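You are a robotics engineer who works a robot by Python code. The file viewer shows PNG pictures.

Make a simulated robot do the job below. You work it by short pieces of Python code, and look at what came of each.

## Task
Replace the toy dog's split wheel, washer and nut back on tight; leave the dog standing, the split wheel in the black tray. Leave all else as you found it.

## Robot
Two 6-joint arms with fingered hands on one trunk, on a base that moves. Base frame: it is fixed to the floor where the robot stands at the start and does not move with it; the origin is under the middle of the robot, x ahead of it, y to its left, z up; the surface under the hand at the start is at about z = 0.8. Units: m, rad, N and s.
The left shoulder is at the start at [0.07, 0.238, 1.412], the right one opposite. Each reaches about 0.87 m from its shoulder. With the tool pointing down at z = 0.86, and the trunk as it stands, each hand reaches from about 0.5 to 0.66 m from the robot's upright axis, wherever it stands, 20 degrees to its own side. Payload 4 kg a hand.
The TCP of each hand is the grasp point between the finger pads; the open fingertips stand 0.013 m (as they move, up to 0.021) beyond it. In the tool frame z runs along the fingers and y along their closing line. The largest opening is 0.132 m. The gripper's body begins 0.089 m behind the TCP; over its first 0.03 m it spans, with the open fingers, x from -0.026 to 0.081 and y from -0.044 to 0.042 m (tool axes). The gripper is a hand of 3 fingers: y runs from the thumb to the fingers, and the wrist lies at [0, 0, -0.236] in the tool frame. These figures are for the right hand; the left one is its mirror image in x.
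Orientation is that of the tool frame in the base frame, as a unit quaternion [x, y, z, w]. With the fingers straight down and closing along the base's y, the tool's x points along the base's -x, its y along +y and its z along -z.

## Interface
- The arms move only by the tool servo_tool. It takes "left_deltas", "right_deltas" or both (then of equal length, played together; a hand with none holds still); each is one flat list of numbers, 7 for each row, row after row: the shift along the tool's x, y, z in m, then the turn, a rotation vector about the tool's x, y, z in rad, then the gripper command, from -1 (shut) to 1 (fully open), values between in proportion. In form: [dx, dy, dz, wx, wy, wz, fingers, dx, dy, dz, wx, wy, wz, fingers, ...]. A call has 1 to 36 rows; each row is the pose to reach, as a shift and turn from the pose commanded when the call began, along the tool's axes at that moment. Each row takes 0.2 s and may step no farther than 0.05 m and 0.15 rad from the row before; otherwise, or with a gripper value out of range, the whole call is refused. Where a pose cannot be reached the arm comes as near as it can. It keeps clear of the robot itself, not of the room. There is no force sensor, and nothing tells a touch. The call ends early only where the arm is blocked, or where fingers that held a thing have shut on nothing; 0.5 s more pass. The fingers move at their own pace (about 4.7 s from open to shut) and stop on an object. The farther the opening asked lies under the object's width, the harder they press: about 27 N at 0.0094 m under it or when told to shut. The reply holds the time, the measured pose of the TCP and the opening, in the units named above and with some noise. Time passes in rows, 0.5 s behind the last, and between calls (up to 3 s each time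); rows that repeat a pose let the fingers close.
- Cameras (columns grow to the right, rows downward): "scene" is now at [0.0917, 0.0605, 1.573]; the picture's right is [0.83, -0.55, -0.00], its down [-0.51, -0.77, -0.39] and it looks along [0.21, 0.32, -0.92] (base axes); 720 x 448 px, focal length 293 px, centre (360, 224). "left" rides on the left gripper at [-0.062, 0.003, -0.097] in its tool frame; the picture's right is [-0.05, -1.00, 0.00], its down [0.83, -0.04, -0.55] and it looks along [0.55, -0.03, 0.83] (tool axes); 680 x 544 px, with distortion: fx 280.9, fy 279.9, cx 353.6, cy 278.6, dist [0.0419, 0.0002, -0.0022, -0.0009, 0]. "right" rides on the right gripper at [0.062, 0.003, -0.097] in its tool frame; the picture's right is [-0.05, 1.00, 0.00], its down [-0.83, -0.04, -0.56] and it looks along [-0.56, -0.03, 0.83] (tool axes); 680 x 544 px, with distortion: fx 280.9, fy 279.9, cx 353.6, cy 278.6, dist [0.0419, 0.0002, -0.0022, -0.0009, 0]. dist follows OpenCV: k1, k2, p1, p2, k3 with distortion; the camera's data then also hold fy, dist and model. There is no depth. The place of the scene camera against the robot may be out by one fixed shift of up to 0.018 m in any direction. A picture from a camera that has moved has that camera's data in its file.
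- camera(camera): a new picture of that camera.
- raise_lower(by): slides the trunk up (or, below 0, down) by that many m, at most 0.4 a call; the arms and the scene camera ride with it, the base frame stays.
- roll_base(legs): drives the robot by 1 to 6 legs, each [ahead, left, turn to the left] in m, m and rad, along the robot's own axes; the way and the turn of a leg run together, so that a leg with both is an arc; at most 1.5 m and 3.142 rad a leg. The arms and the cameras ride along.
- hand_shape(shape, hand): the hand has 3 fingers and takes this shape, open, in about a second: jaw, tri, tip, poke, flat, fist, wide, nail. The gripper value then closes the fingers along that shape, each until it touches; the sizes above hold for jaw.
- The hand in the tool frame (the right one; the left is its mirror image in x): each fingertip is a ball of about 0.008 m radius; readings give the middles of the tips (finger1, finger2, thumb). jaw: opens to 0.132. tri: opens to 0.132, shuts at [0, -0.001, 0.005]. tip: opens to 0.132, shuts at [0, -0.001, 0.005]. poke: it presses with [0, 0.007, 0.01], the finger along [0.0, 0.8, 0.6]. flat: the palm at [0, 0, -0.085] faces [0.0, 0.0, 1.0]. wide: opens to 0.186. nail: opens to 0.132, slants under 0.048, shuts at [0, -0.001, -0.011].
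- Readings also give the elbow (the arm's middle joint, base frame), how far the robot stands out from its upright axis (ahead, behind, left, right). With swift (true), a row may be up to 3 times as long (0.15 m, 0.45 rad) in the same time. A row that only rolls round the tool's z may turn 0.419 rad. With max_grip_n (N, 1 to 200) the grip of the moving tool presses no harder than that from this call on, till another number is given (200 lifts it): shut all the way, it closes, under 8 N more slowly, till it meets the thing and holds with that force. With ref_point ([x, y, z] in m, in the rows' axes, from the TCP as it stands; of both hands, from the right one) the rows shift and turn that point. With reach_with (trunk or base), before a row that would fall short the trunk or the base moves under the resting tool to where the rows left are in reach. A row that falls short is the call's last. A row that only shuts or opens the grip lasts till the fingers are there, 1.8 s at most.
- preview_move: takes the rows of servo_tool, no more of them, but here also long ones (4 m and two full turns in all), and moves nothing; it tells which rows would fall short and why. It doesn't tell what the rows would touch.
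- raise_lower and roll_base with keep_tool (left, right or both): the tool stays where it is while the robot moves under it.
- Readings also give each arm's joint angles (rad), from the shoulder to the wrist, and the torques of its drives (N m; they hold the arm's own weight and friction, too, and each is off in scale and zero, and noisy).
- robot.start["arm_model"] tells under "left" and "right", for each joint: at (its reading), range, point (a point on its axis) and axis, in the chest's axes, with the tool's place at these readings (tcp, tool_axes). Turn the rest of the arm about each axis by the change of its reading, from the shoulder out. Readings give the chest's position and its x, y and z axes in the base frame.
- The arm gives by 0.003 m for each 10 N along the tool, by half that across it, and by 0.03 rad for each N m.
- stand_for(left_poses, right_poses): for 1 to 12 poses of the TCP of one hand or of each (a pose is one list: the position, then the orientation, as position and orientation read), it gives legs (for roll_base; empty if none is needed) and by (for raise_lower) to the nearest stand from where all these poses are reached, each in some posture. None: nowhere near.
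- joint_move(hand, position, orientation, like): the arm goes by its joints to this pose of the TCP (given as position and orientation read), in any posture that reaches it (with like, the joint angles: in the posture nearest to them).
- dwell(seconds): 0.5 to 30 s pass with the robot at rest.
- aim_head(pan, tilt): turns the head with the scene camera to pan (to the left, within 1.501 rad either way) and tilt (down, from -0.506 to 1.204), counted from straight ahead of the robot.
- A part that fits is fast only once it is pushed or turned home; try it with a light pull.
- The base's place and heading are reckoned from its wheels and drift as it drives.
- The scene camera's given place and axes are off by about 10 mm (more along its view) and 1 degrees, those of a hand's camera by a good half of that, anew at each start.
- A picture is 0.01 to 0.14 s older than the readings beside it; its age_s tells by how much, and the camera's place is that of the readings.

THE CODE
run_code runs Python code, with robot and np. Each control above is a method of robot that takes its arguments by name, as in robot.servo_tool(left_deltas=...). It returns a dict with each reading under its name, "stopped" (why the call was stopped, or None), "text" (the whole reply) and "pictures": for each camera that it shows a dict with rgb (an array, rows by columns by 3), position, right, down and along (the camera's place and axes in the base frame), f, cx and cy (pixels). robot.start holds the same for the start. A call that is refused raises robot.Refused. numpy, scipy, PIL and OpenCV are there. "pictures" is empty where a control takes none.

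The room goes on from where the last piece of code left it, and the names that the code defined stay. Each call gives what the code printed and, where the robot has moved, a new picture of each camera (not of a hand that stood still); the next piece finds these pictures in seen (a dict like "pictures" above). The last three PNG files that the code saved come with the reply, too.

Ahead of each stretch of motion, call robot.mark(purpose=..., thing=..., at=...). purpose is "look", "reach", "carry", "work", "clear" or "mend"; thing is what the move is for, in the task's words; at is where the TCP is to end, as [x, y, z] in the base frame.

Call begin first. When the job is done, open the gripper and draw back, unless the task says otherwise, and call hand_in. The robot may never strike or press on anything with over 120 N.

Request:
begin()

```text
The code runs in /workdir/runs/start0.
clock: 0.0
left_position: [0.3593, 0.4395, 1.0136]
left_orientation: [0.0, 1.0, -0.001, -0.001]
left_opening: 0.1319
left_shape: jaw
left_fingertips: [[-0.012, 0.0748, 0.0047], [0.0118, 0.0739, 0.0048], [-0.001, -0.0747, 0.0036]]
left_joint angles: [-0.339, 1.281, 0.0, 2.026, 1.164, -1.391, 2.014]
left_joint torques: [3.69, 10.3, -0.87, 1.65, 0.07, -0.18, -0.43]
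left_elbow: [0.0712, 0.5447, 1.3151]
right_position: [0.433, -0.2378, 0.9037]
right_orientation: [0.0, 1.0, -0.001, -0.001]
right_opening: 0.132
right_shape: jaw
right_fingertips: [[0.0124, 0.0743, 0.0054], [-0.0118, 0.0741, 0.0047], [0.0005, -0.0752, 0.0041]]
right_joint angles: [0.052, 0.0, 0.0, 1.749, 0.0, -1.801, -1.571]
right_joint torques: [9.11, 0.04, 0.09, 4.42, -0.01, -0.05, -0.05]
right_elbow: [0.1157, -0.2392, 1.093]
trunk travel left (down, up): [-0.858, 0.082]
robot x, y, heading: [0.0031, 0.0018, 0.001]
stands out: [0.47, 0.235, 0.62, 0.322]
chest position: [0.0016, 0.0013, 1.4163]
chest axes: [[1.0, 0.0, -0.0016], [0.0, 1.0, -0.001], [0.0016, 0.001, 1.0]]
head pan, tilt: [0.984, 1.175]
at 0 s; pictures: scene, right, left
```

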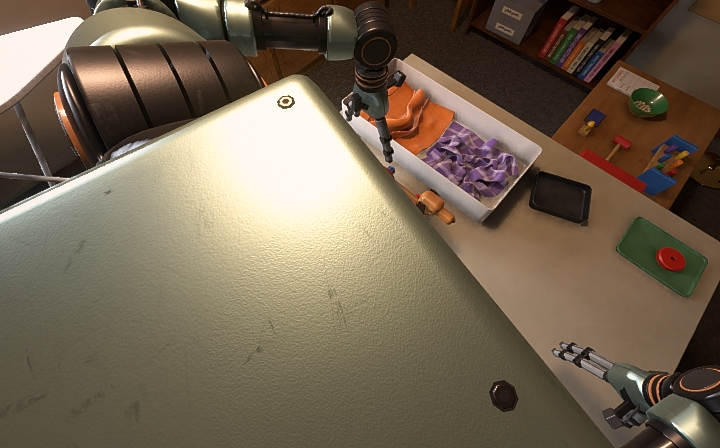

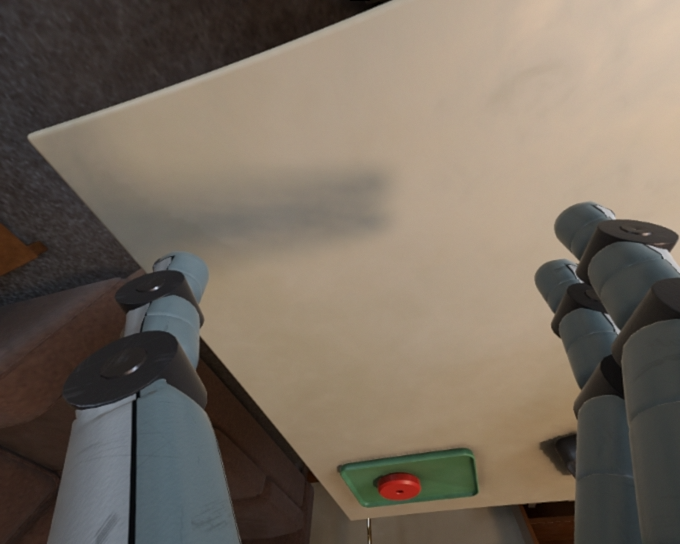

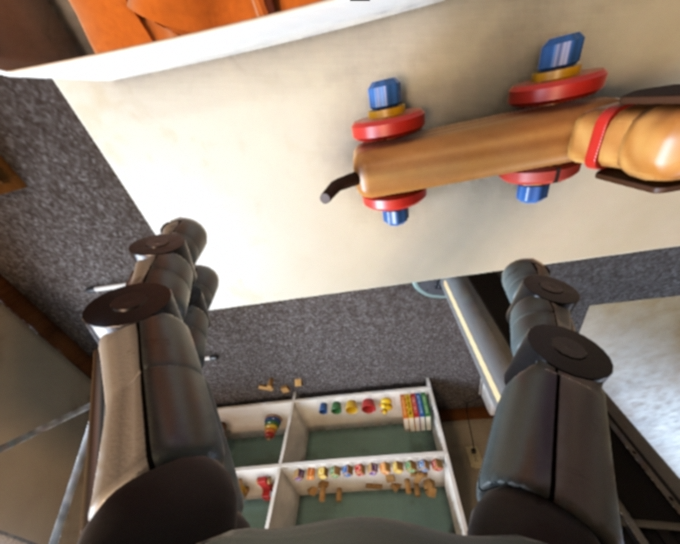

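```python
import numpy as np, json
from PIL import Image
s=robot.start
print(s.keys())
for k,v in s.items():
    if k not in('pictures','text'): print(k, v)
for c,p in s['pictures'].items():
    print(c,{k:v for k,v in p.items() if k!='rgb'})
    Image.fromarray(p['rgb']).save(f'start_{c}.png')
im=Image.fromarray(s['pictures']['left']['rgb']).crop((300,0,680,260)).resize((1520,1040),Image.LANCZOS); im.save('z.png')
```

```text
dict_keys(['stopped', 'text', 'clock', 'left_position', 'left_orientation', 'left_opening', 'left_shape', 'left_fingertips', 'left_joint angles', 'left_joint torques', 'left_elbow', 'right_position', 'right_orientation', 'right_opening', 'right_shape', 'right_fingertips', 'right_joint angles', 'right_joint torques', 'right_elbow', 'trunk travel left (down, up)', 'robot x, y, heading', 'stands out', 'chest position', 'chest axes', 'head pan, tilt', 'pictures', 'arm_model'])
stopped None
clock 0.0
left_position [0.3593, 0.4395, 1.0136]
left_orientation [0.0, 1.0, -0.001, -0.001]
left_opening 0.1319
left_shape jaw
left_fingertips [[-0.012, 0.0748, 0.0047], [0.0118, 0.0739, 0.0048], [-0.001, -0.0747, 0.0036]]
left_joint angles [-0.339, 1.281, 0.0, 2.026, 1.164, -1.391, 2.014]
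left_joint torques [3.69, 10.3, -0.87, 1.65, 0.07, -0.18, -0.43]
left_elbow [0.0712, 0.5447, 1.3151]
right_position [0.433, -0.2378, 0.9037]
right_orientation [0.0, 1.0, -0.001, -0.001]
right_opening 0.132
right_shape jaw
right_fingertips [[0.0124, 0.0743, 0.0054], [-0.0118, 0.0741, 0.0047], [0.0005, -0.0752, 0.0041]]
right_joint angles [0.052, 0.0, 0.0, 1.749, 0.0, -1.801, -1.571]
right_joint torques [9.11, 0.04, 0.09, 4.42, -0.01, -0.05, -0.05]
right_elbow [0.1157, -0.2392, 1.093]
trunk travel left (down, up) [-0.858, 0.082]
robot x, y, heading [0.0031, 0.0018, 0.001]
stands out [0.47, 0.235, 0.62, 0.322]
chest position [0.0016, 0.0013, 1.4163]
chest axes [[1.0, 0.0, -0.0016], [0.0, 1.0, -0.001], [0.0016, 0.001, 1.0]]
head pan, tilt [0.984, 1.175]
arm_model {'left': {'at': [-0.3379, 1.28055, 0.0, 2.02685, 1.16466, -1.39068, 2.01411], 'range': [[-1.15192, 2.96706], [-0.40143, 2.56563], [0.0, 0.0], [0.03491, 2.51327], [-2.86234, 2.86234], [-2.00713, 2.00713], [-3.00197, 3.00197]], 'point': [[0.0677, 0.1664, -0.0033], [0.0677, 0.2362, -0.0032], [0.0586, 0.3284, -0.0291], [0.0657, 0.5434, -0.0994], [0.1653, 0.5266, -0.1289], [0.3561, 0.4361, -0.167], [0.3562, 0.4362, -0.222]], 'axis': [[0.0, -1.0, -0.001], [0.944, 0.0003, -0.33], [0.0, 0.0, 0.0], [-0.3162, -0.2853, -0.9048], [-0.8891, 0.4218, 0.1777], [-0.429, -0.9033, -0.002], [-0.0022, -0.0012, 1.0]], 'slides': [False, False, False, False, False, False, False], 'tcp': [0.3566, 0.4364, -0.4034], 'tool_axes': [[-1.0, 0.0, -0.0022], [0.0, 1.0, 0.0012], [0.0022, 0.0012, -1.0]]}, 'right': {'at': [0.05323, 0.00017, 0.0, 1.74847, 0.00017, -1.80101, -1.57062], 'range': [[-1.15192, 2.96706], [-0.40143, 2.56563], [0.0, 0.0], [0.03491, 2.51327], [-2.86234, 2.86234], [-2.00713, 2.00713], [-3.00197, 3.00197]], 'point': [[0.0677, -0.1693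, -0.0036], [0.0677, -0.2391, -0.0037], [0.073, -0.2391, -0.0997], [0.1152, -0.2389, -0.3221], [0.2203, -0.2389, -0.328], [0.429, -0.2389, -0.2785], [0.4291, -0.2388, -0.3335]], 'axis': [[0.0, -1.0, -0.001], [-0.9985, 0.0001, -0.0548], [0.0, 0.0, 0.0], [0.0, -1.0, -0.0009], [0.9731, -0.0002, 0.2304], [0.0, -1.0, -0.0009], [0.0023, 0.0009, -1.0]], 'slides': [False, False, False, False, False, False, False], 'tcp': [0.4296, -0.2387, -0.5149], 'tool_axes': [[-1.0, 0.0001, -0.0023], [0.0001, 1.0, 0.0009], [0.0023, 0.0009, -1.0]]}}
scene {'position': array([0.0917, 0.0605, 1.573 ]), 'right': array([ 8.328e-01, -5.536e-01, -8.000e-04]), 'down': array([-0.5112, -0.7684, -0.385 ]), 'along': array([ 0.2126,  0.321 , -0.9229]), 'f': 293.0, 'cx': 360.0, 'cy': 224.0, 'age_s': 0.024}
right {'position': array([ 0.3706, -0.2342,  1.0007]), 'right': array([ 0.0529,  0.9986, -0.0013]), 'down': array([ 0.8312, -0.0433,  0.5543]), 'along': array([ 0.5535, -0.0303, -0.8323]), 'f': 280.9, 'cx': 353.6, 'cy': 278.6, 'fy': 279.9, 'dist': array([ 0.0419,  0.0002, -0.0022, -0.0009,  0.    ]), 'model': 'radial', 'age_s': 0.047}
left {'position': array([0.4234, 0.442 , 1.1116]), 'right': array([ 5.220e-02, -9.987e-01,  4.000e-04]), 'down': array([-0.8302, -0.0432,  0.5558]), 'along': array([-0.555 , -0.0293, -0.8313]), 'f': 280.9, 'cx': 353.6, 'cy': 278.6, 'fy': 279.9, 'dist': array([ 0.0419,  0.0002, -0.0022, -0.0009,  0.    ]), 'model': 'radial', 'age_s': 0.044}
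at 0 s; pictures: start_right.png, start_left.png, z.png
```

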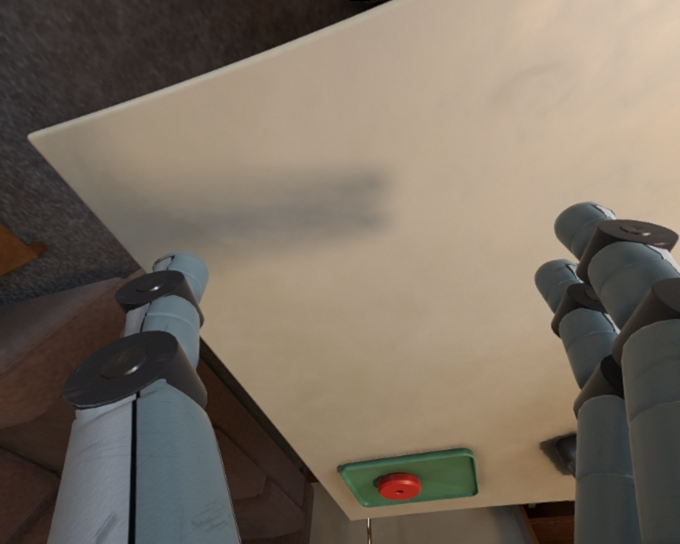

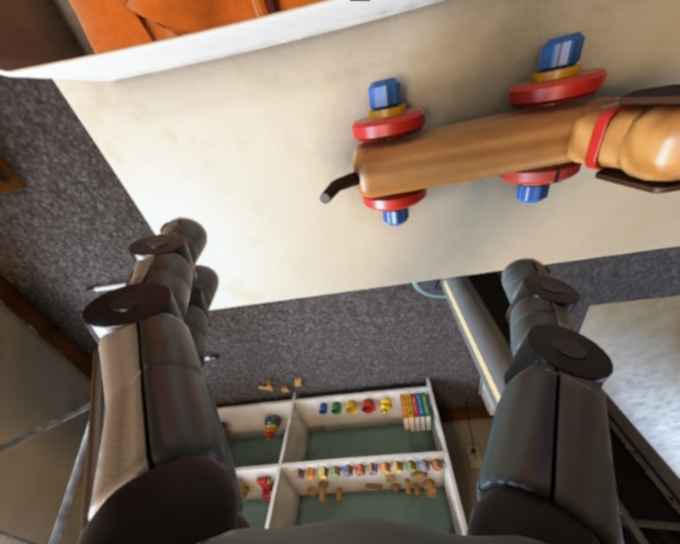

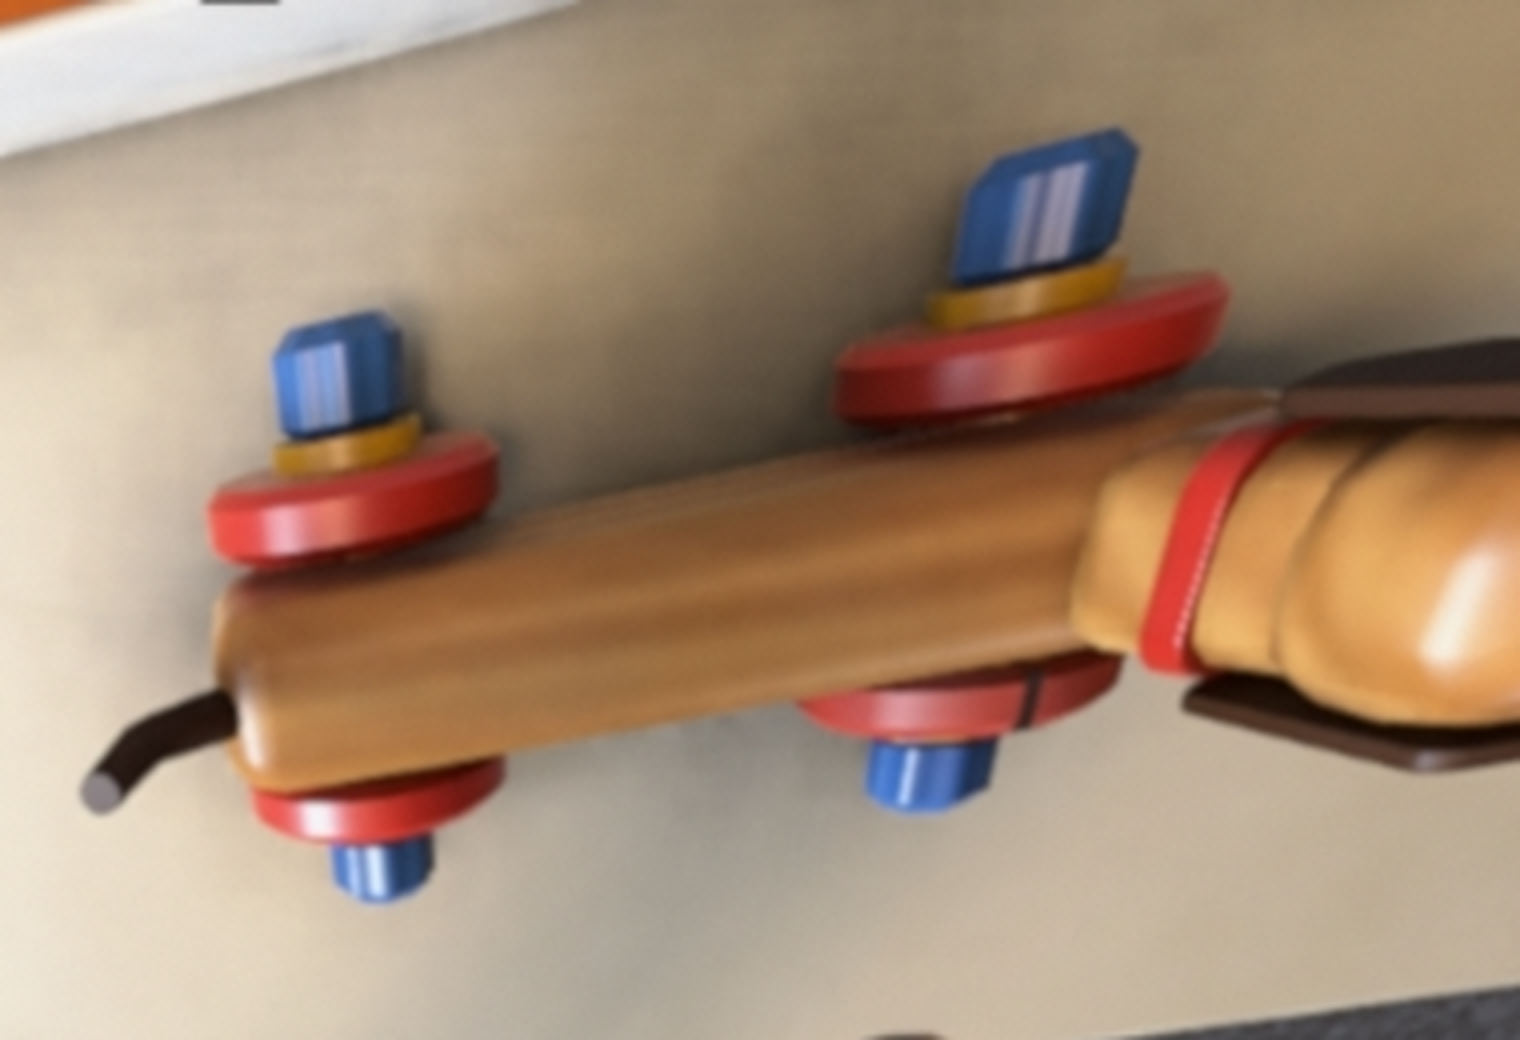

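```python
robot.mark(purpose="look", thing="toy dog and trays", at=[0.3593,0.4395,1.0136])
r=robot.aim_head(pan=0.25, tilt=1.0)
print(r['text'])
```

```text
clock: 1.5
left_position: [0.3596, 0.4398, 1.0139]
left_orientation: [0.0, 1.0, -0.001, -0.001]
left_opening: 0.1319
left_shape: jaw
left_fingertips: [[-0.012, 0.0748, 0.0047], [0.0118, 0.0739, 0.0048], [-0.001, -0.0747, 0.0036]]
left_joint angles: [-0.335, 1.279, 0.0, 2.025, 1.166, -1.395, 2.011]
left_joint torques: [4.24, 10.5, -0.95, 1.73, 0.1, -0.12, -0.32]
left_elbow: [0.0672, 0.546, 1.3158]
right_position: [0.4333, -0.2377, 0.9036]
right_orientation: [0.0, 1.0, -0.001, -0.001]
right_opening: 0.132
right_shape: jaw
right_fingertips: [[0.0124, 0.0743, 0.0054], [-0.0118, 0.0741, 0.0047], [0.0005, -0.0752, 0.0041]]
right_joint angles: [0.054, -0.002, 0.0, 1.747, -0.002, -1.801, -1.571]
right_joint torques: [9.06, 0.07, 0.04, 4.28, 0.0, -0.03, -0.05]
right_elbow: [0.1179, -0.2366, 1.0931]
trunk travel left (down, up): [-0.858, 0.082]
robot x, y, heading: [0.0031, 0.0018, 0.001]
stands out: [0.47, 0.235, 0.62, 0.322]
chest position: [0.0016, 0.0013, 1.4163]
chest axes: [[1.0, 0.0, -0.0016], [0.0, 1.0, -0.001], [0.0016, 0.001, 1.0]]
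head pan, tilt: [0.25, 1.0]
at 1 s; pictures: scene
```

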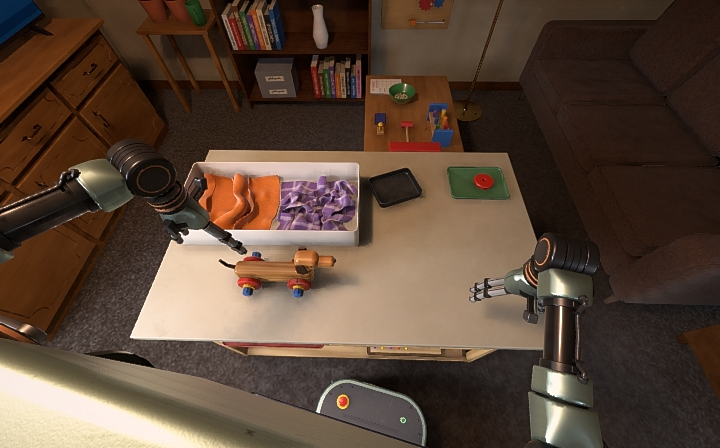

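```python
import cv2
from scipy.spatial.transform import Rotation as Rot
P0=dict(robot.start['pictures'])
S1=seen['scene']
print({k:v for k,v in S1.items() if k!='rgb'})
def crop(p,box,sc,name):
    im=Image.fromarray(p['rgb'] if isinstance(p,dict) else p).crop(box); im=im.resize((int(im.width*sc),int(im.height*sc)),Image.BICUBIC); im.save(name)
crop(S1,(200,220,360,320),8,'a.png')
crop(S1,(350,60,530,220),6,'b.png')
```

```text
{'position': array([0.1374, 0.0233, 1.5867]), 'right': array([ 2.472e-01, -9.690e-01,  6.000e-04]), 'down': array([-0.8164, -0.2086, -0.5386]), 'along': array([ 0.522 ,  0.1326, -0.8426]), 'f': 293.0, 'cx': 360.0, 'cy': 224.0, 'age_s': 0.02}
at 1 s; pictures: a.png, b.png
```

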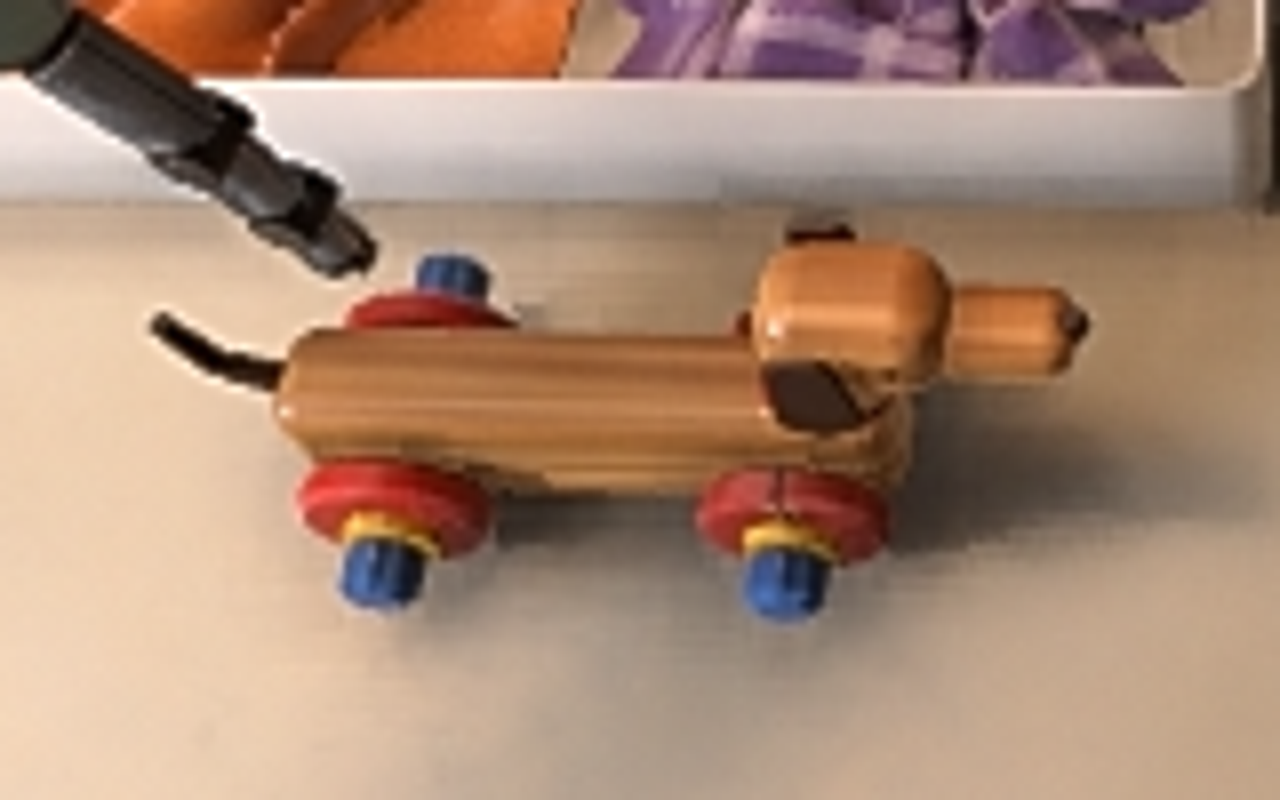

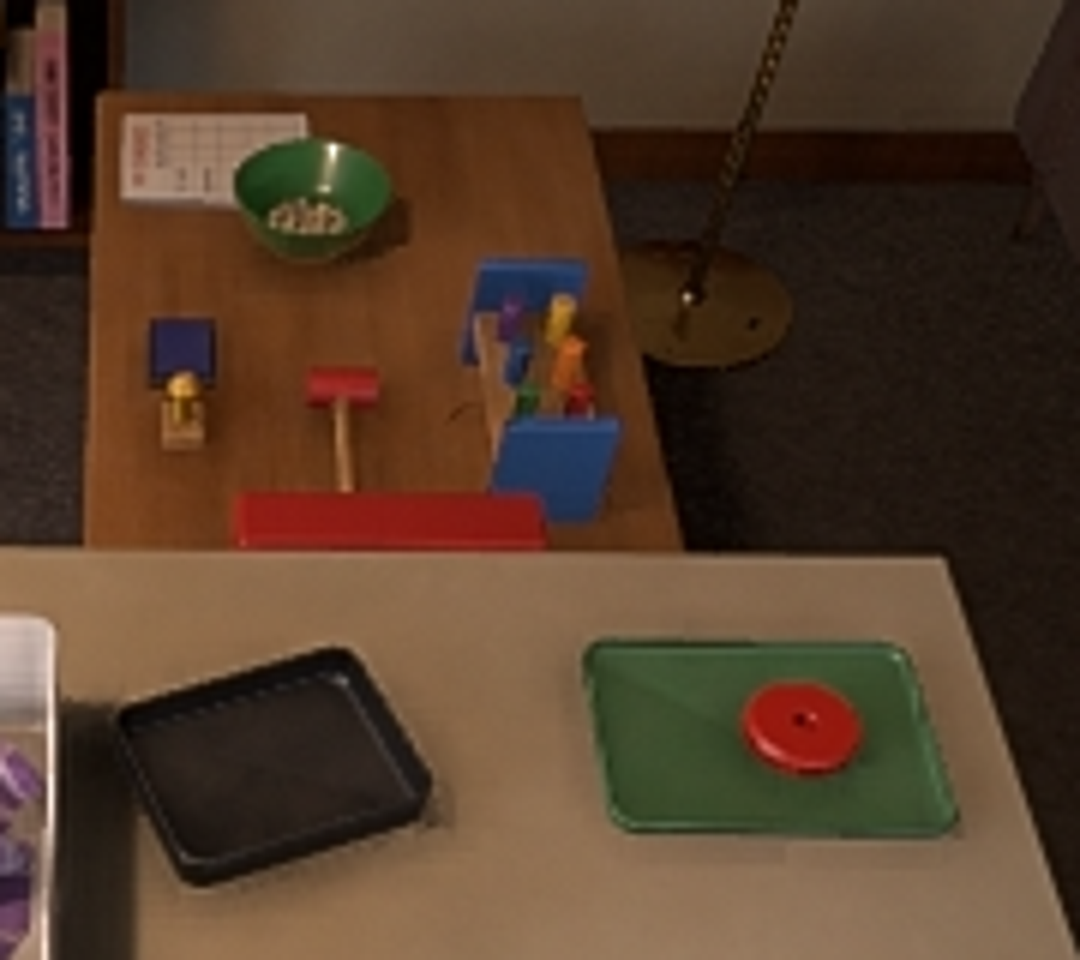

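```python
def ray(p,u,v):
    f=p['f']; fy=p.get('fy',f)
    if 'dist' in p:
        K=np.array([[f,0,p['cx']],[0,fy,p['cy']],[0,0,1]])
        x,y=cv2.undistortPoints(np.array([[[u,v]]],float),K,np.array(p['dist'],float))[0,0]
    else:
        x,y=(u-p['cx'])/f,(v-p['cy'])/fy
    d=x*np.array(p['right'])+y*np.array(p['down'])+np.array(p['along'])
    return np.array(p['position'],float),d/np.linalg.norm(d)
def onz(p,u,v,z):
    o,d=ray(p,u,v); return o+d*(z-o[2])/d[2]
def onplane(p,u,v,q,n):
    o,d=ray(p,u,v); return o+d*((np.array(q)-o)@n)/(d@n)
def proj(p,X):
    X=np.atleast_2d(np.array(X,float))-np.array(p['position'])
    c=np.stack([X@np.array(p['right']),X@np.array(p['down']),X@np.array(p['along'])],1)
    x=c[:,0]/c[:,2]; y=c[:,1]/c[:,2]
    if 'dist' in p:
        k1,k2,p1,p2,k3=p['dist']; r2=x*x+y*y; g=1+k1*r2+k2*r2**2+k3*r2**3
        x,y=x*g+2*p1*x*y+p2*(r2+2*x*x), y*g+p1*(r2+2*y*y)+2*p2*x*y
    return np.stack([p['f']*x+p['cx'],p.get('fy',p['f'])*y+p['cy']],1).squeeze()
def tri(*obs):
    A=np.zeros((3,3));b=np.zeros(3);rs=[]
    for p,u,v in obs:
        o,d=ray(p,u,v);M=np.eye(3)-np.outer(d,d);A+=M;b+=M@o;rs.append((o,d))
    X=np.linalg.solve(A,b)
    return X,[float(np.linalg.norm(np.cross(X-o,d))) for o,d in rs]
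np.set_printoptions(precision=4,suppress=True,linewidth=160)
L0=P0['left'];R0=P0['right'];S0=P0['scene']
print('corner near-left',tri((S1,132,337.5),(L0,213,311)))
print('corner far-right',tri((S1,507.5,152.7),(R0,350,520),(S0,720,250)))
print('corner near-right', onz(R0,28,136,0.8), proj(S1,onz(R0,28,136,0.8)))
print('new wheel hole',tri((S1,350+802/6,60+720/6),(R0,400,492),(S0,671.5,259)))
print('tail tip',tri((S1,200+158/8,220+323/8),(L0,300+100/4,792/4)))
print('near front nut',tri((S1,200+785/8,220+590/8),(L0,300+928/4,775/4)))
print('near rear nut',tri((S1,200+383/8,220+575/8),(L0,300+383/4,865/4)))
print('far rear nut',tri((S1,200+453/8,220+283/8),(L0,300+338/4,375/4)))
print('split top',tri((S1,200+778/8,220+477/8),(L0,300+1028/4,702/4)))
for n,(u,v) in dict(nl=(132,337.5),fl=(209,150),fr=(507.5,152.7),near=(520,349),bin_nr=(357,246),bin_nl=(185,244.5),blk1=(369,179),blk2=(407.5,168),blk3=(422,191),blk4=(381.5,204),g1=(447,167),g2=(501,167.5),g3=(510,198),g4=(452,197.5)).items():
    print(n,onz(S1,u,v,0.8))
```

```text
corner near-left (array([0.1473, 0.6291, 0.7976]), [0.0009174454722633072, 0.0009174454722634285])
corner far-right (array([ 1.0468, -0.2879,  0.8095]), [0.02004187424619711, 0.012758219590802887, 0.007342245655678506])
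corner near-right [ 0.389  -0.4353  0.8   ] [562.1823 349.4456]
new wheel hole (array([ 0.8713, -0.2069,  0.8352]), [0.011196190112875438, 0.01786993403708371, 0.007600856757603589])
tail tip (array([0.3605, 0.4551, 0.9064]), [0.005656206250417916, 0.0056562062504178535])
near front nut (array([0.3485, 0.2528, 0.8225]), [0.006520386329205111, 0.00652038632920516])
near rear nut (array([0.32  , 0.3866, 0.8256]), [0.007090642281408179, 0.007090642281408205])
far rear nut (array([0.4263, 0.4113, 0.8217]), [0.00729388188221903, 0.007293881882219088])
split top (array([0.3741, 0.2589, 0.8551]), [0.0069985995450664125, 0.0069985995450664385])
nl [0.1474 0.6261 0.8   ]
fl [0.806  0.7853 0.8   ]
fr [ 1.0722 -0.3134  0.8   ]
near [ 0.3639 -0.333   0.8   ]
bin_nr [0.5456 0.1363 0.8   ]
bin_nl [0.4208 0.6457 0.8   ]
blk1 [0.8155 0.1629 0.8   ]
blk2 [0.9013 0.0397 0.8   ]
blk3 [ 0.8078 -0.026   0.8   ]
blk4 [0.7191 0.0972 0.8   ]
g1 [ 0.9418 -0.0989  0.8   ]
g2 [ 0.988  -0.2894  0.8   ]
g3 [ 0.8513 -0.3183  0.8   ]
g4 [ 0.8049 -0.1281  0.8   ]
at 1 s; pictures: none, as the robot has not moved
```

```python
from scipy.optimize import least_squares
AM=robot.start['arm_model']
IDX=[0,1,3,4,5,6]
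def rotv(a,t):
    a=np.array(a,float);a=a/np.linalg.norm(a);K=np.array([[0,-a[2],a[1]],[a[2],0,-a[0]],[-a[1],a[0],0]])
    return np.eye(3)+np.sin(t)*K+(1-np.cos(t))*K@K
def fk(h,q6):
    m=AM[h];R=np.eye(3);t=np.zeros(3);pts=[]
    for k,i in enumerate(IDX):
        p=np.array(m['point'][i]);pts.append(R@p+t)
        Ri=rotv(m['axis'][i],q6[k]-m['at'][i]);t=t+R@(p-Ri@p);R=R@Ri
    return R@np.array(m['tcp'])+t, R@np.array(m['tool_axes']).T, pts
LIM={h:np.array([AM[h]['range'][i] for i in IDX]) for h in AM}
def ik(h,p,R,q0):
    def f(q):
        a,b,_=fk(h,q);return np.r_[a-p,0.3*Rot.from_matrix(b@R.T).as_rotvec()]
    q0=np.clip(q0,LIM[h][:,0]+1e-3,LIM[h][:,1]-1e-3)
    s=least_squares(f,q0,bounds=(LIM[h][:,0],LIM[h][:,1]),xtol=1e-6,ftol=1e-8,max_nfev=60)
    return s.x,np.linalg.norm(s.fun)
def Rz(a): return rotv([0,0,1],a)
RD=np.diag([-1.,1,-1])
def ikw(h,p,R,stand,q0):
    x,y,th,z=stand;C=Rz(th);c=np.array([x,y,z])
    q,e=ik(h,C.T@(np.array(p)-c),C.T@R,q0)
    pts=fk(h,q)[2]
    return q,e,C@pts[2]+c,C@pts[4]+c
for h in AM:
    q=np.array(robot.start[h+'_joint angles'])[IDX];print(fk(h,q)[0]+robot.start['chest position'])
crop(S1,(180,320,540,448),4,'a.png')
crop(L0,(400,230,680,544),3,'b.png')
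for z in (0,0.1,0.2,0.3):
    print(z,[onz(S1,u,v,z)[:2] for u,v in [(350,380),(318,410),(425,425),(400,392),(250,356),(465,362)]], onz(L0,583,304,z)[:2])
```

```text
[0.3578 0.4383 1.0126]
[ 0.4307 -0.2373  0.9011]
0 [array([0.2482, 0.1   ]), array([0.0949, 0.2096]), array([ 0.1594, -0.2719]), array([ 0.2582, -0.1411]), array([0.2271, 0.6115]), array([ 0.4647, -0.4297])] [-0.4135 -0.7383]
0.1 [array([0.2413, 0.0952]), array([0.0976, 0.1978]), array([ 0.158 , -0.2533]), array([ 0.2506, -0.1307]), array([0.2215, 0.5745]), array([ 0.444 , -0.4011])] [-0.3382 -0.6321]
0.2 [array([0.2343, 0.0904]), array([0.1003, 0.1861]), array([ 0.1566, -0.2347]), array([ 0.243 , -0.1204]), array([0.2158, 0.5374]), array([ 0.4234, -0.3726])] [-0.2629 -0.5259]
0.3 [array([0.2273, 0.0855]), array([0.103 , 0.1744]), array([ 0.1552, -0.2161]), array([ 0.2353, -0.11  ]), array([0.2102, 0.5003]), array([ 0.4028, -0.344 ])] [-0.1876 -0.4198]
at 1 s; pictures: a.png, b.png
```

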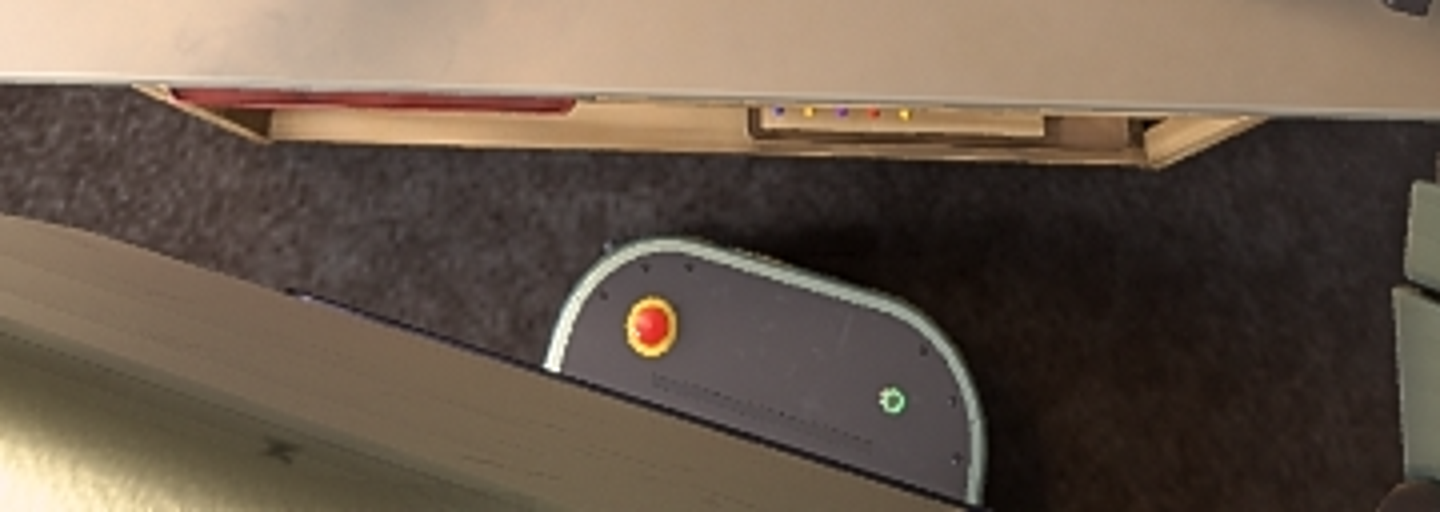

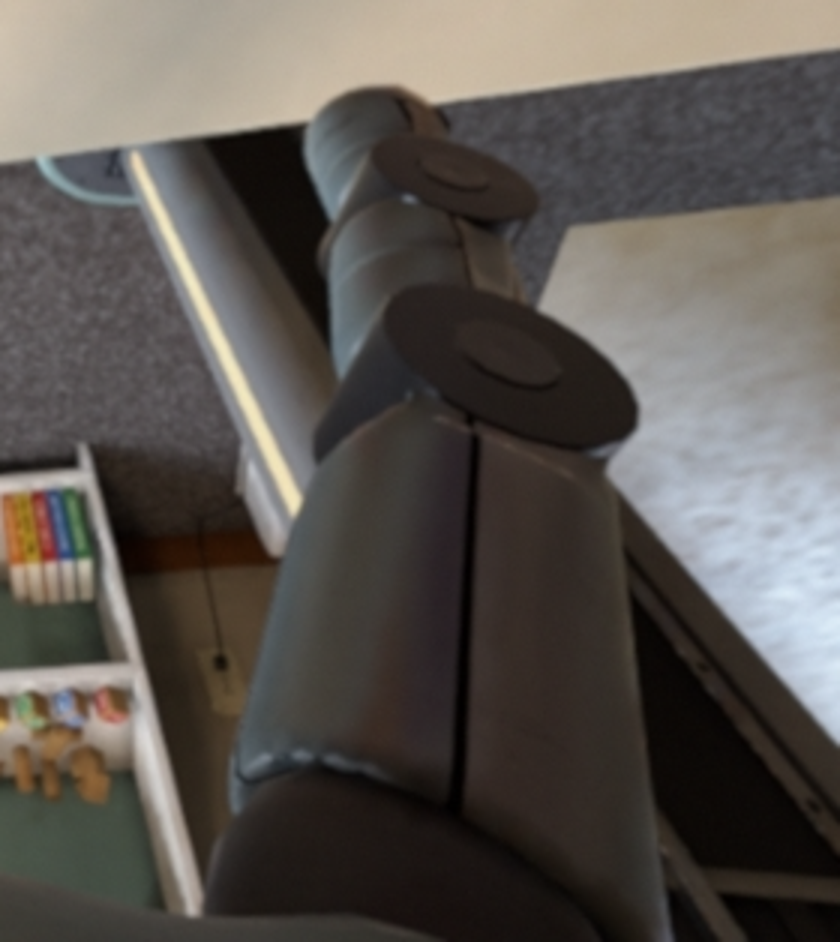

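```python
A0=np.radians(13.0);nv=np.array([np.cos(A0),np.sin(A0)]);tv=np.array([-np.sin(A0),np.cos(A0)])
def nt(p): return np.array([p[:2]@nv,p[:2]@tv])
def holdR(psi): # tool x = dog's forward at heading psi, y up
    x=np.array([np.cos(psi),np.sin(psi),0]);y=np.array([0,0,1.]);return np.stack([x,y,np.cross(x,y)],1)
def downR(psi): # tool x heading psi
    x=np.array([np.cos(psi),np.sin(psi),0]);z=np.array([0,0,-1.]);return np.stack([x,np.cross(z,x),z],1)
qR=np.array([0.6,0,1.5,0,-1.8,-1.5]);qL=np.array([0.3,0.1,1.5,0,-1.5,-2.5])
for thd in (25,35,45):
  for tb in (-0.1,-0.17):
    for z in (1.12,1.2,1.28):
        b=0.035*nv+tb*tv;st=(b[0],b[1],A0+np.radians(thd),z)
        print('th',thd,'tb',tb,'z',z)
        for nm,h,p,R,q0 in [('new','right',[0.885,-0.225,0.825],downR(st[2]+np.pi),qR),('blk','right',[0.80,0.06,0.825],downR(st[2]+np.pi),qR),('dog','left',[0.385,0.33,0.86],downR(A0-np.pi/2),qL)]:
            q,e,el,w=ikw(h,p,R,st,q0)
            if h=='left' and e>1e-3: q,e,el,w=ikw(h,p,R,st,q0*[1,1,1,1,1,-1])
            print('   ',nm,q.round(2),round(e,3),el.round(2))
```

```text
th 25 tb -0.1 z 1.12
    new [ 1.14  0.67  0.51  0.26 -1.73 -2.15] 0.0 [ 0.57 -0.24  1.04]
    blk [ 1.15  0.17  0.66  0.07 -1.82 -1.71] 0.0 [ 0.53 -0.09  1.01]
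    dog [ 0.5  -0.4   1.7  -0.46 -2.01  2.63] 0.088 [0.17 0.14 0.87]
th 25 tb -0.1 z 1.2
    new [ 1.19  0.63  0.19  0.22 -1.45 -2.19] 0.003 [ 0.57 -0.23  1.13]
    blk [ 1.12  0.16  0.46  0.07 -1.59 -1.72] 0.0 [ 0.52 -0.09  1.09]
    dog [ 0.43 -0.4   1.67 -0.45 -2.01  2.65] 0.036 [0.16 0.13 0.94]
th 25 tb -0.1 z 1.28
    new [ 1.05  0.61  0.19  0.3  -1.29 -2.19] 0.02 [ 0.56 -0.23  1.17]
    blk [ 1.13  0.16  0.19  0.07 -1.3  -1.73] 0.013 [ 0.52 -0.09  1.17]
    dog [ 0.4  -0.31  1.55 -0.3  -1.95  2.71] 0.0 [0.14 0.15 1.01]
th 25 tb -0.17 z 1.12
    new [ 1.07  0.57  0.68  0.27 -1.81 -2.02] 0.0 [ 0.58 -0.29  1.01]
    blk [ 1.39  0.06  0.19  0.01 -1.57 -1.63] 0.003 [ 0.54 -0.12  1.09]
    dog [ 0.62 -0.21  1.56 -0.26 -2.01  2.68] 0.091 [0.18 0.15 0.88]
th 25 tb -0.17 z 1.2
    new [ 1.04  0.54  0.48  0.26 -1.59 -2.04] 0.0 [ 0.57 -0.28  1.08]
    blk [ 1.27  0.06  0.19  0.02 -1.43 -1.63] 0.013 [ 0.53 -0.13  1.13]
    dog [ 0.55 -0.14  1.53 -0.15 -2.01  2.71] 0.039 [0.16 0.15 0.94]
th 25 tb -0.17 z 1.28
    new [ 1.08  0.5   0.19  0.24 -1.3  -2.08] 0.012 [ 0.57 -0.27  1.17]
    blk [ 1.14  0.06  0.19  0.02 -1.28 -1.63] 0.03 [ 0.52 -0.13  1.17]
    dog [ 0.48 -0.12  1.46 -0.11 -1.94  2.72] 0.0 [0.14 0.15 1.01]
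th 35 tb -0.1 z 1.12
    new [ 0.78  0.99  0.81  0.66 -1.81 -2.21] 0.0 [ 0.58 -0.27  1.01]
    blk [ 0.92  0.43  1.02  0.28 -1.97 -1.81] 0.0 [ 0.55 -0.1   0.96]
    dog [ 0.82 -0.4   1.19 -0.24 -2.01  2.72] 0.081 [0.18 0.21 0.94]
th 35 tb -0.1 z 1.2
    new [ 0.72  0.92  0.66  0.64 -1.62 -2.25] 0.0 [ 0.57 -0.26  1.07]
    blk [ 0.84  0.41  0.92  0.28 -1.79 -1.82] 0.0 [ 0.53 -0.11  1.02]
    dog [ 0.64 -0.4   1.33 -0.28 -2.01  2.66] 0.042 [0.15 0.18 0.98]
th 35 tb -0.1 z 1.28
    new [ 0.92  0.82  0.19  0.47 -1.31 -2.41] 0.003 [ 0.58 -0.21  1.17]
    blk [ 0.83  0.37  0.68  0.25 -1.55 -1.86] 0.0 [ 0.53 -0.1   1.1 ]
    dog [ 0.53 -0.4   1.27 -0.3  -1.86  2.66] 0.027 [0.14 0.17 1.04]
th 35 tb -0.17 z 1.12
    new [ 0.77  0.88  0.94  0.62 -1.87 -2.07] 0.0 [ 0.59 -0.31  0.99]
    blk [ 1.04  0.29  0.85  0.15 -1.9  -1.77] 0.0 [ 0.55 -0.12  0.99]
    dog [ 0.78 -0.39  1.31 -0.36 -2.01  2.63] 0.057 [0.19 0.14 0.93]
th 35 tb -0.17 z 1.2
    new [ 0.69  0.83  0.83  0.61 -1.69 -2.1 ] 0.0 [ 0.58 -0.31  1.05]
    blk [ 0.97  0.27  0.72  0.15 -1.71 -1.78] 0.0 [ 0.54 -0.12  1.05]
    dog [ 0.67 -0.35  1.34 -0.31 -2.01  2.62] 0.008 [0.16 0.13 0.98]
th 35 tb -0.17 z 1.28
    new [ 0.75  0.74  0.54  0.52 -1.46 -2.19] 0.0 [ 0.58 -0.28  1.12]
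    blk [ 1.12  0.25  0.19  0.11 -1.32 -1.82] 0.0 [ 0.55 -0.1   1.17]
    dog [ 0.59 -0.32  1.23 -0.27 -1.84  2.64] 0.0 [0.15 0.13 1.04]
th 45 tb -0.1 z 1.12
    new [-0.21  1.57  0.92  1.7  -1.41 -2.23] 0.001 [ 0.58 -0.3   1.11]
    blk [ 0.68  0.76  1.24  0.63 -1.99 -1.82] 0.0 [ 0.57 -0.13  0.95]
    dog [ 1.09 -0.4   0.78 -0.01 -2.01  2.72] 0.102 [0.14 0.26 1.01]
th 45 tb -0.1 z 1.2
    new [ 0.13  1.27  0.81  1.26 -1.46 -2.3 ] 0.0 [ 0.58 -0.29  1.11]
    blk [ 0.58  0.71  1.15  0.6  -1.81 -1.85] 0.0 [ 0.56 -0.14  1.01]
    dog [ 0.87 -0.4   0.92 -0.09 -1.92  2.66] 0.094 [0.13 0.23 1.03]
th 45 tb -0.1 z 1.28
    new [ 0.39  1.06  0.5   0.97 -1.36 -2.48] 0.0 [ 0.58 -0.23  1.14]
    blk [ 0.55  0.64  0.97  0.53 -1.62 -1.92] 0.0 [ 0.54 -0.12  1.07]
    dog [ 0.82 -0.4   0.74 -0.12 -1.68  2.66] 0.081 [0.12 0.23 1.1 ]
th 45 tb -0.17 z 1.12
    new [ 0.16  1.36  1.08  1.31 -1.61 -2.05] 0.0 [ 0.6  -0.36  1.06]
    blk [ 0.82  0.57  1.13  0.42 -2.   -1.83] 0.0 [ 0.57 -0.13  0.96]
    dog [ 1.05 -0.4   0.89 -0.13 -2.01  2.66] 0.046 [0.16 0.19 1.  ]
th 45 tb -0.17 z 1.2
    new [ 0.19  1.2   0.98  1.15 -1.53 -2.12] 0.0 [ 0.59 -0.34  1.09]
    blk [ 0.73  0.54  1.03  0.41 -1.82 -1.85] 0.0 [ 0.56 -0.14  1.01]
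    dog [ 0.88 -0.4   0.94 -0.19 -1.89  2.62] 0.039 [0.14 0.17 1.03]
th 45 tb -0.17 z 1.28
    new [ 0.31  1.02  0.76  0.96 -1.42 -2.25] 0.0 [ 0.58 -0.3   1.13]
    blk [ 0.71  0.49  0.83  0.37 -1.6  -1.9 ] 0.0 [ 0.55 -0.13  1.08]
    dog [ 0.81 -0.4   0.8  -0.22 -1.68  2.64] 0.028 [0.14 0.16 1.09]
at 1 s; pictures: none, as the robot has not moved
```

```python
from PIL import ImageDraw
def pose(r,h): return np.array(r[h+'_position'],float),Rot.from_quat(r[h+'_orientation']).as_matrix()
def circ(c,n,r,N=48):
    n=np.array(n,float);n/=np.linalg.norm(n);a=np.cross(n,[0.3,0.5,0.81]);a/=np.linalg.norm(a);b=np.cross(n,a)
    t=np.linspace(0,2*np.pi,N+1)[:,None];return np.array(c)+r*(np.cos(t)*a+np.sin(t)*b)
def over(p,box,sc,name,curves=(),pts=(),gain=1.0,grid=0):
    rgb=p['rgb']
    if gain!=1: rgb=(255*(np.clip(rgb/255.,0,1))**(1/gain)).astype(np.uint8)
    im=Image.fromarray(rgb).crop(box);im=im.resize((int(im.width*sc),int(im.height*sc)),Image.BICUBIC);d=ImageDraw.Draw(im)
    T=lambda uv:[((u+0.5-box[0])*sc,(v+0.5-box[1])*sc) for u,v in np.atleast_2d(uv)]
    for c in curves: d.line(T(proj(p,c)),fill=(0,255,0),width=1)
    for X in pts:
        (u,v),=T(proj(p,X));d.line([(u-5,v),(u+5,v)],fill=(0,255,255));d.line([(u,v-5),(u,v+5)],fill=(0,255,255))
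    if grid:
        for u in range((box[0]//grid+1)*grid,box[2],grid):
            x=(u+.5-box[0])*sc;d.line([(x,0),(x,8)],fill=(255,255,0));d.text((x+2,8),str(u),fill=(255,255,0))
        for v in range((box[1]//grid+1)*grid,box[3],grid):
            y=(v+.5-box[1])*sc;d.line([(0,y),(8,y)],fill=(255,255,0));d.text((10,y-5),str(v),fill=(255,255,0))
    im.save(name);return im
def tipcurves(p,r,h):
    t,R=pose(r,h);out=[]
    for f in r[h+'_fingertips']:
        X=t+R@np.array(f);out.append(circ(X,X-p['position'],0.008))
    return out
over(L0,(100,180,620,360),3,'a.png',tipcurves(L0,robot.start,'left'),gain=1.5,grid=20)
over(R0,(110,180,630,360),3,'b.png',tipcurves(R0,robot.start,'right'),gain=1.5,grid=20)
over(S1,(150,190,550,320),4,'c.png',tipcurves(S1,r,'right')+tipcurves(S1,r,'left'),gain=1.3,grid=20)
```

```text
at 1 s; pictures: a.png, b.png, c.png
```

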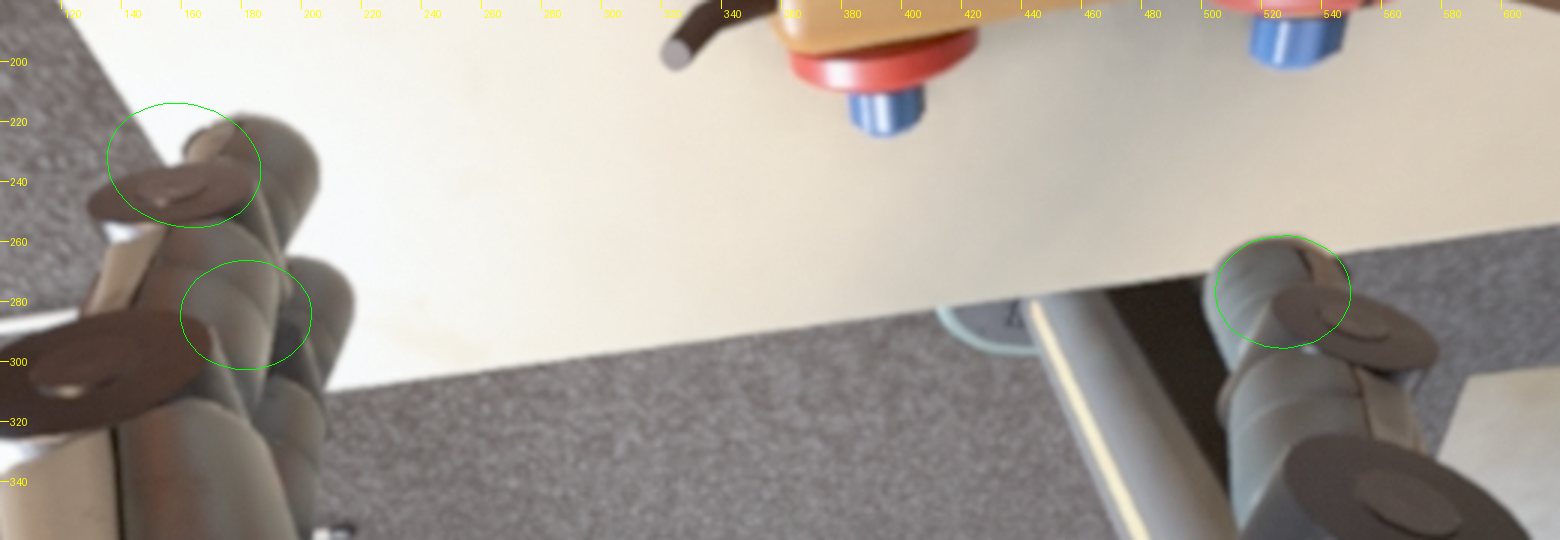

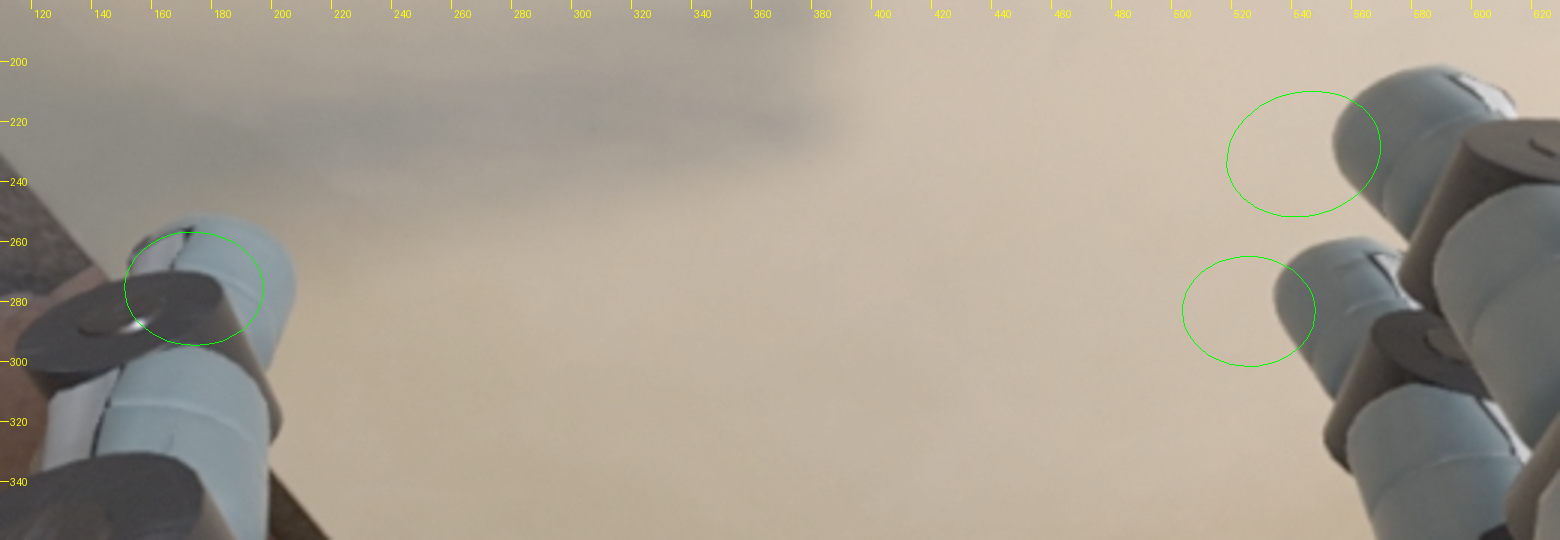

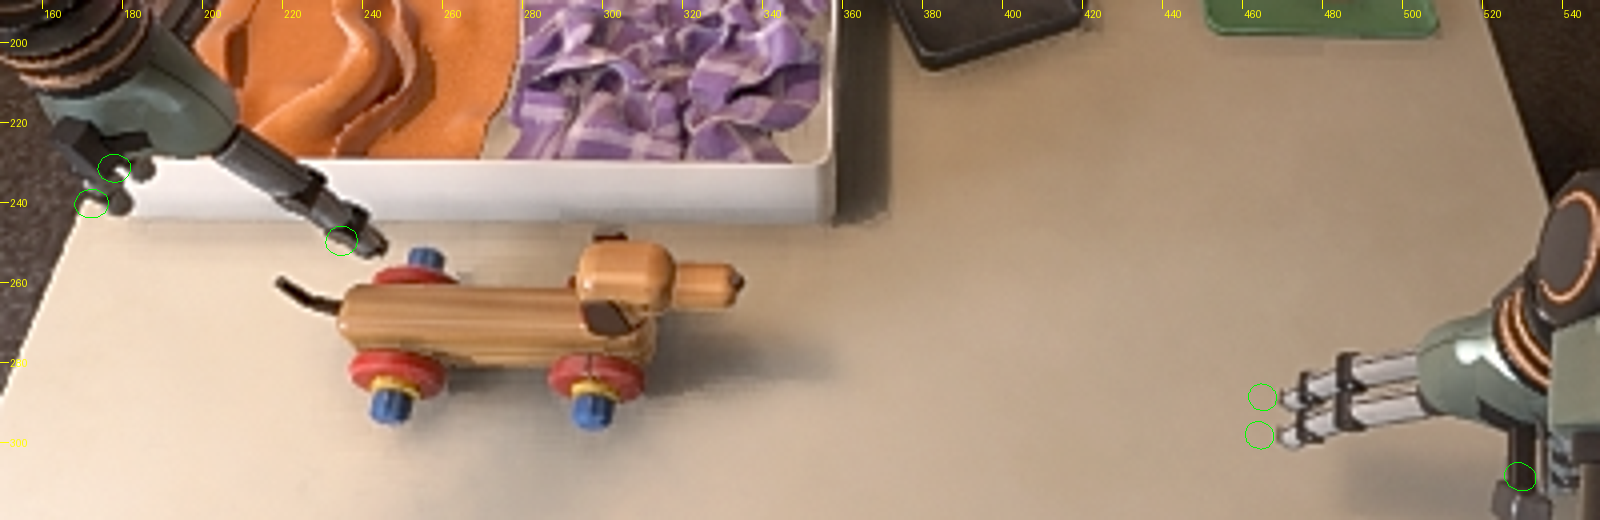

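```python
from scipy.ndimage import map_coordinates, gaussian_filter
CAL={'left':np.zeros(6),'right':np.zeros(6),'scene':np.zeros(6)}
def cal(p,name,c=None):
    c=CAL[name] if c is None else c
    C=np.stack([p['right'],p['down'],p['along']],1);U,_,V=np.linalg.svd(C);C=U@V
    q=dict(p);q['position']=np.array(p['position'])+C@c[:3];C2=C@Rot.from_rotvec(c[3:]).as_matrix()
    q['right'],q['down'],q['along']=C2.T;return q
def edge_search(rgb,uv,nrm,w=3,sig=0.7):
    im=gaussian_filter(rgb.astype(float),(sig,sig,0));s=np.arange(-w,w+.01,.1);out=[];st=[]
    for p,n in zip(uv,nrm):
        P=p+s[:,None]*n
        v=np.stack([map_coordinates(im[...,c],[P[:,1],P[:,0]],order=1) for c in range(3)],1)
        g=np.linalg.norm(gaussian_filter(np.gradient(v,axis=0),(5,0),mode='nearest'),axis=1);k=g.argmax();out.append(P[k]);st.append(g[k]*10 if 0<k<len(s)-1 else 0)
    return np.array(out),np.array(st)
def raydist(p,uv,X):
    return np.array([np.linalg.norm(np.cross(X-o,d)) for o,d in (ray(p,u,v) for u,v in uv)])
def tipsW(r,h):
    t,R=pose(r,h);return np.array([t+R@np.array(f) for f in r[h+'_fingertips']])
TIPOBS={'left':[],'right':[]}
man={'left':[[(183,217),(206,237),(199,223)],[(198,265.5),(217.5,281),(212,270)],[(526,257.7),(500.5,277),(507,264)]],
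'right':[[(590,201.5),(553.7,228),(566,209.5)],[(561,258.7),(534,278),(541,265)],[(181,251.3),(208.3,274),(200,257.5)]]}
PR=np.array([.006,.006,.008,.01,.01,.01])
for h,p in (('left',L0),('right',R0)):
    T=tipsW(robot.start,h)
    t,R=pose(robot.start,h);print('cam in tool',R.T@(p['position']-t),R.T@p['right'],R.T@p['down'],R.T@p['along'])
    def f(c):
        q=cal(p,h,c);return np.r_[np.concatenate([(raydist(q,m,X)-0.008)/0.0003 for m,X in zip(man[h],T)]),c/PR]
    s=least_squares(f,np.zeros(6),x_scale=PR);print(h,s.x,s.fun.round(1));CAL[h]=s.x
over(cal(L0,'left'),(100,180,620,360),3,'a.png',tipcurves(cal(L0,'left'),robot.start,'left'),gain=1.5,grid=20)
over(cal(R0,'right'),(110,180,630,360),3,'b.png',tipcurves(cal(R0,'right'),robot.start,'right'),gain=1.5,grid=20)
over(R0,(310,420,590,544),5,'c.png',grid=10,gain=1.3)
```

```text
cam in tool [-0.0639  0.0023 -0.0981] [-0.0522 -0.9987  0.0015] [ 0.8313 -0.0443 -0.5541] [ 0.5533 -0.0276  0.8325]
left [-0.0036  0.0017 -0.0084  0.0073  0.0044 -0.0011] [-0.5  1.3  1.2 -0.  -1.7 -0.5  0.9  0.8 -0.8 -0.6  0.3 -1.1  0.7  0.4 -0.1]
cam in tool [ 0.0626  0.0034 -0.0969] [-0.0529  0.9986 -0.0008] [-0.8301 -0.0444 -0.5559] [-0.5552 -0.0286  0.8313]
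right [-0.0031  0.0031  0.     -0.0317 -0.0091  0.0618] [  8.8   7.9  -8.3   2.1   5.2 -12.   -0.1   1.7  -1.4  -0.5   0.5   0.   -3.2  -0.9   6.2]
at 1 s; pictures: a.png, b.png, c.png
```

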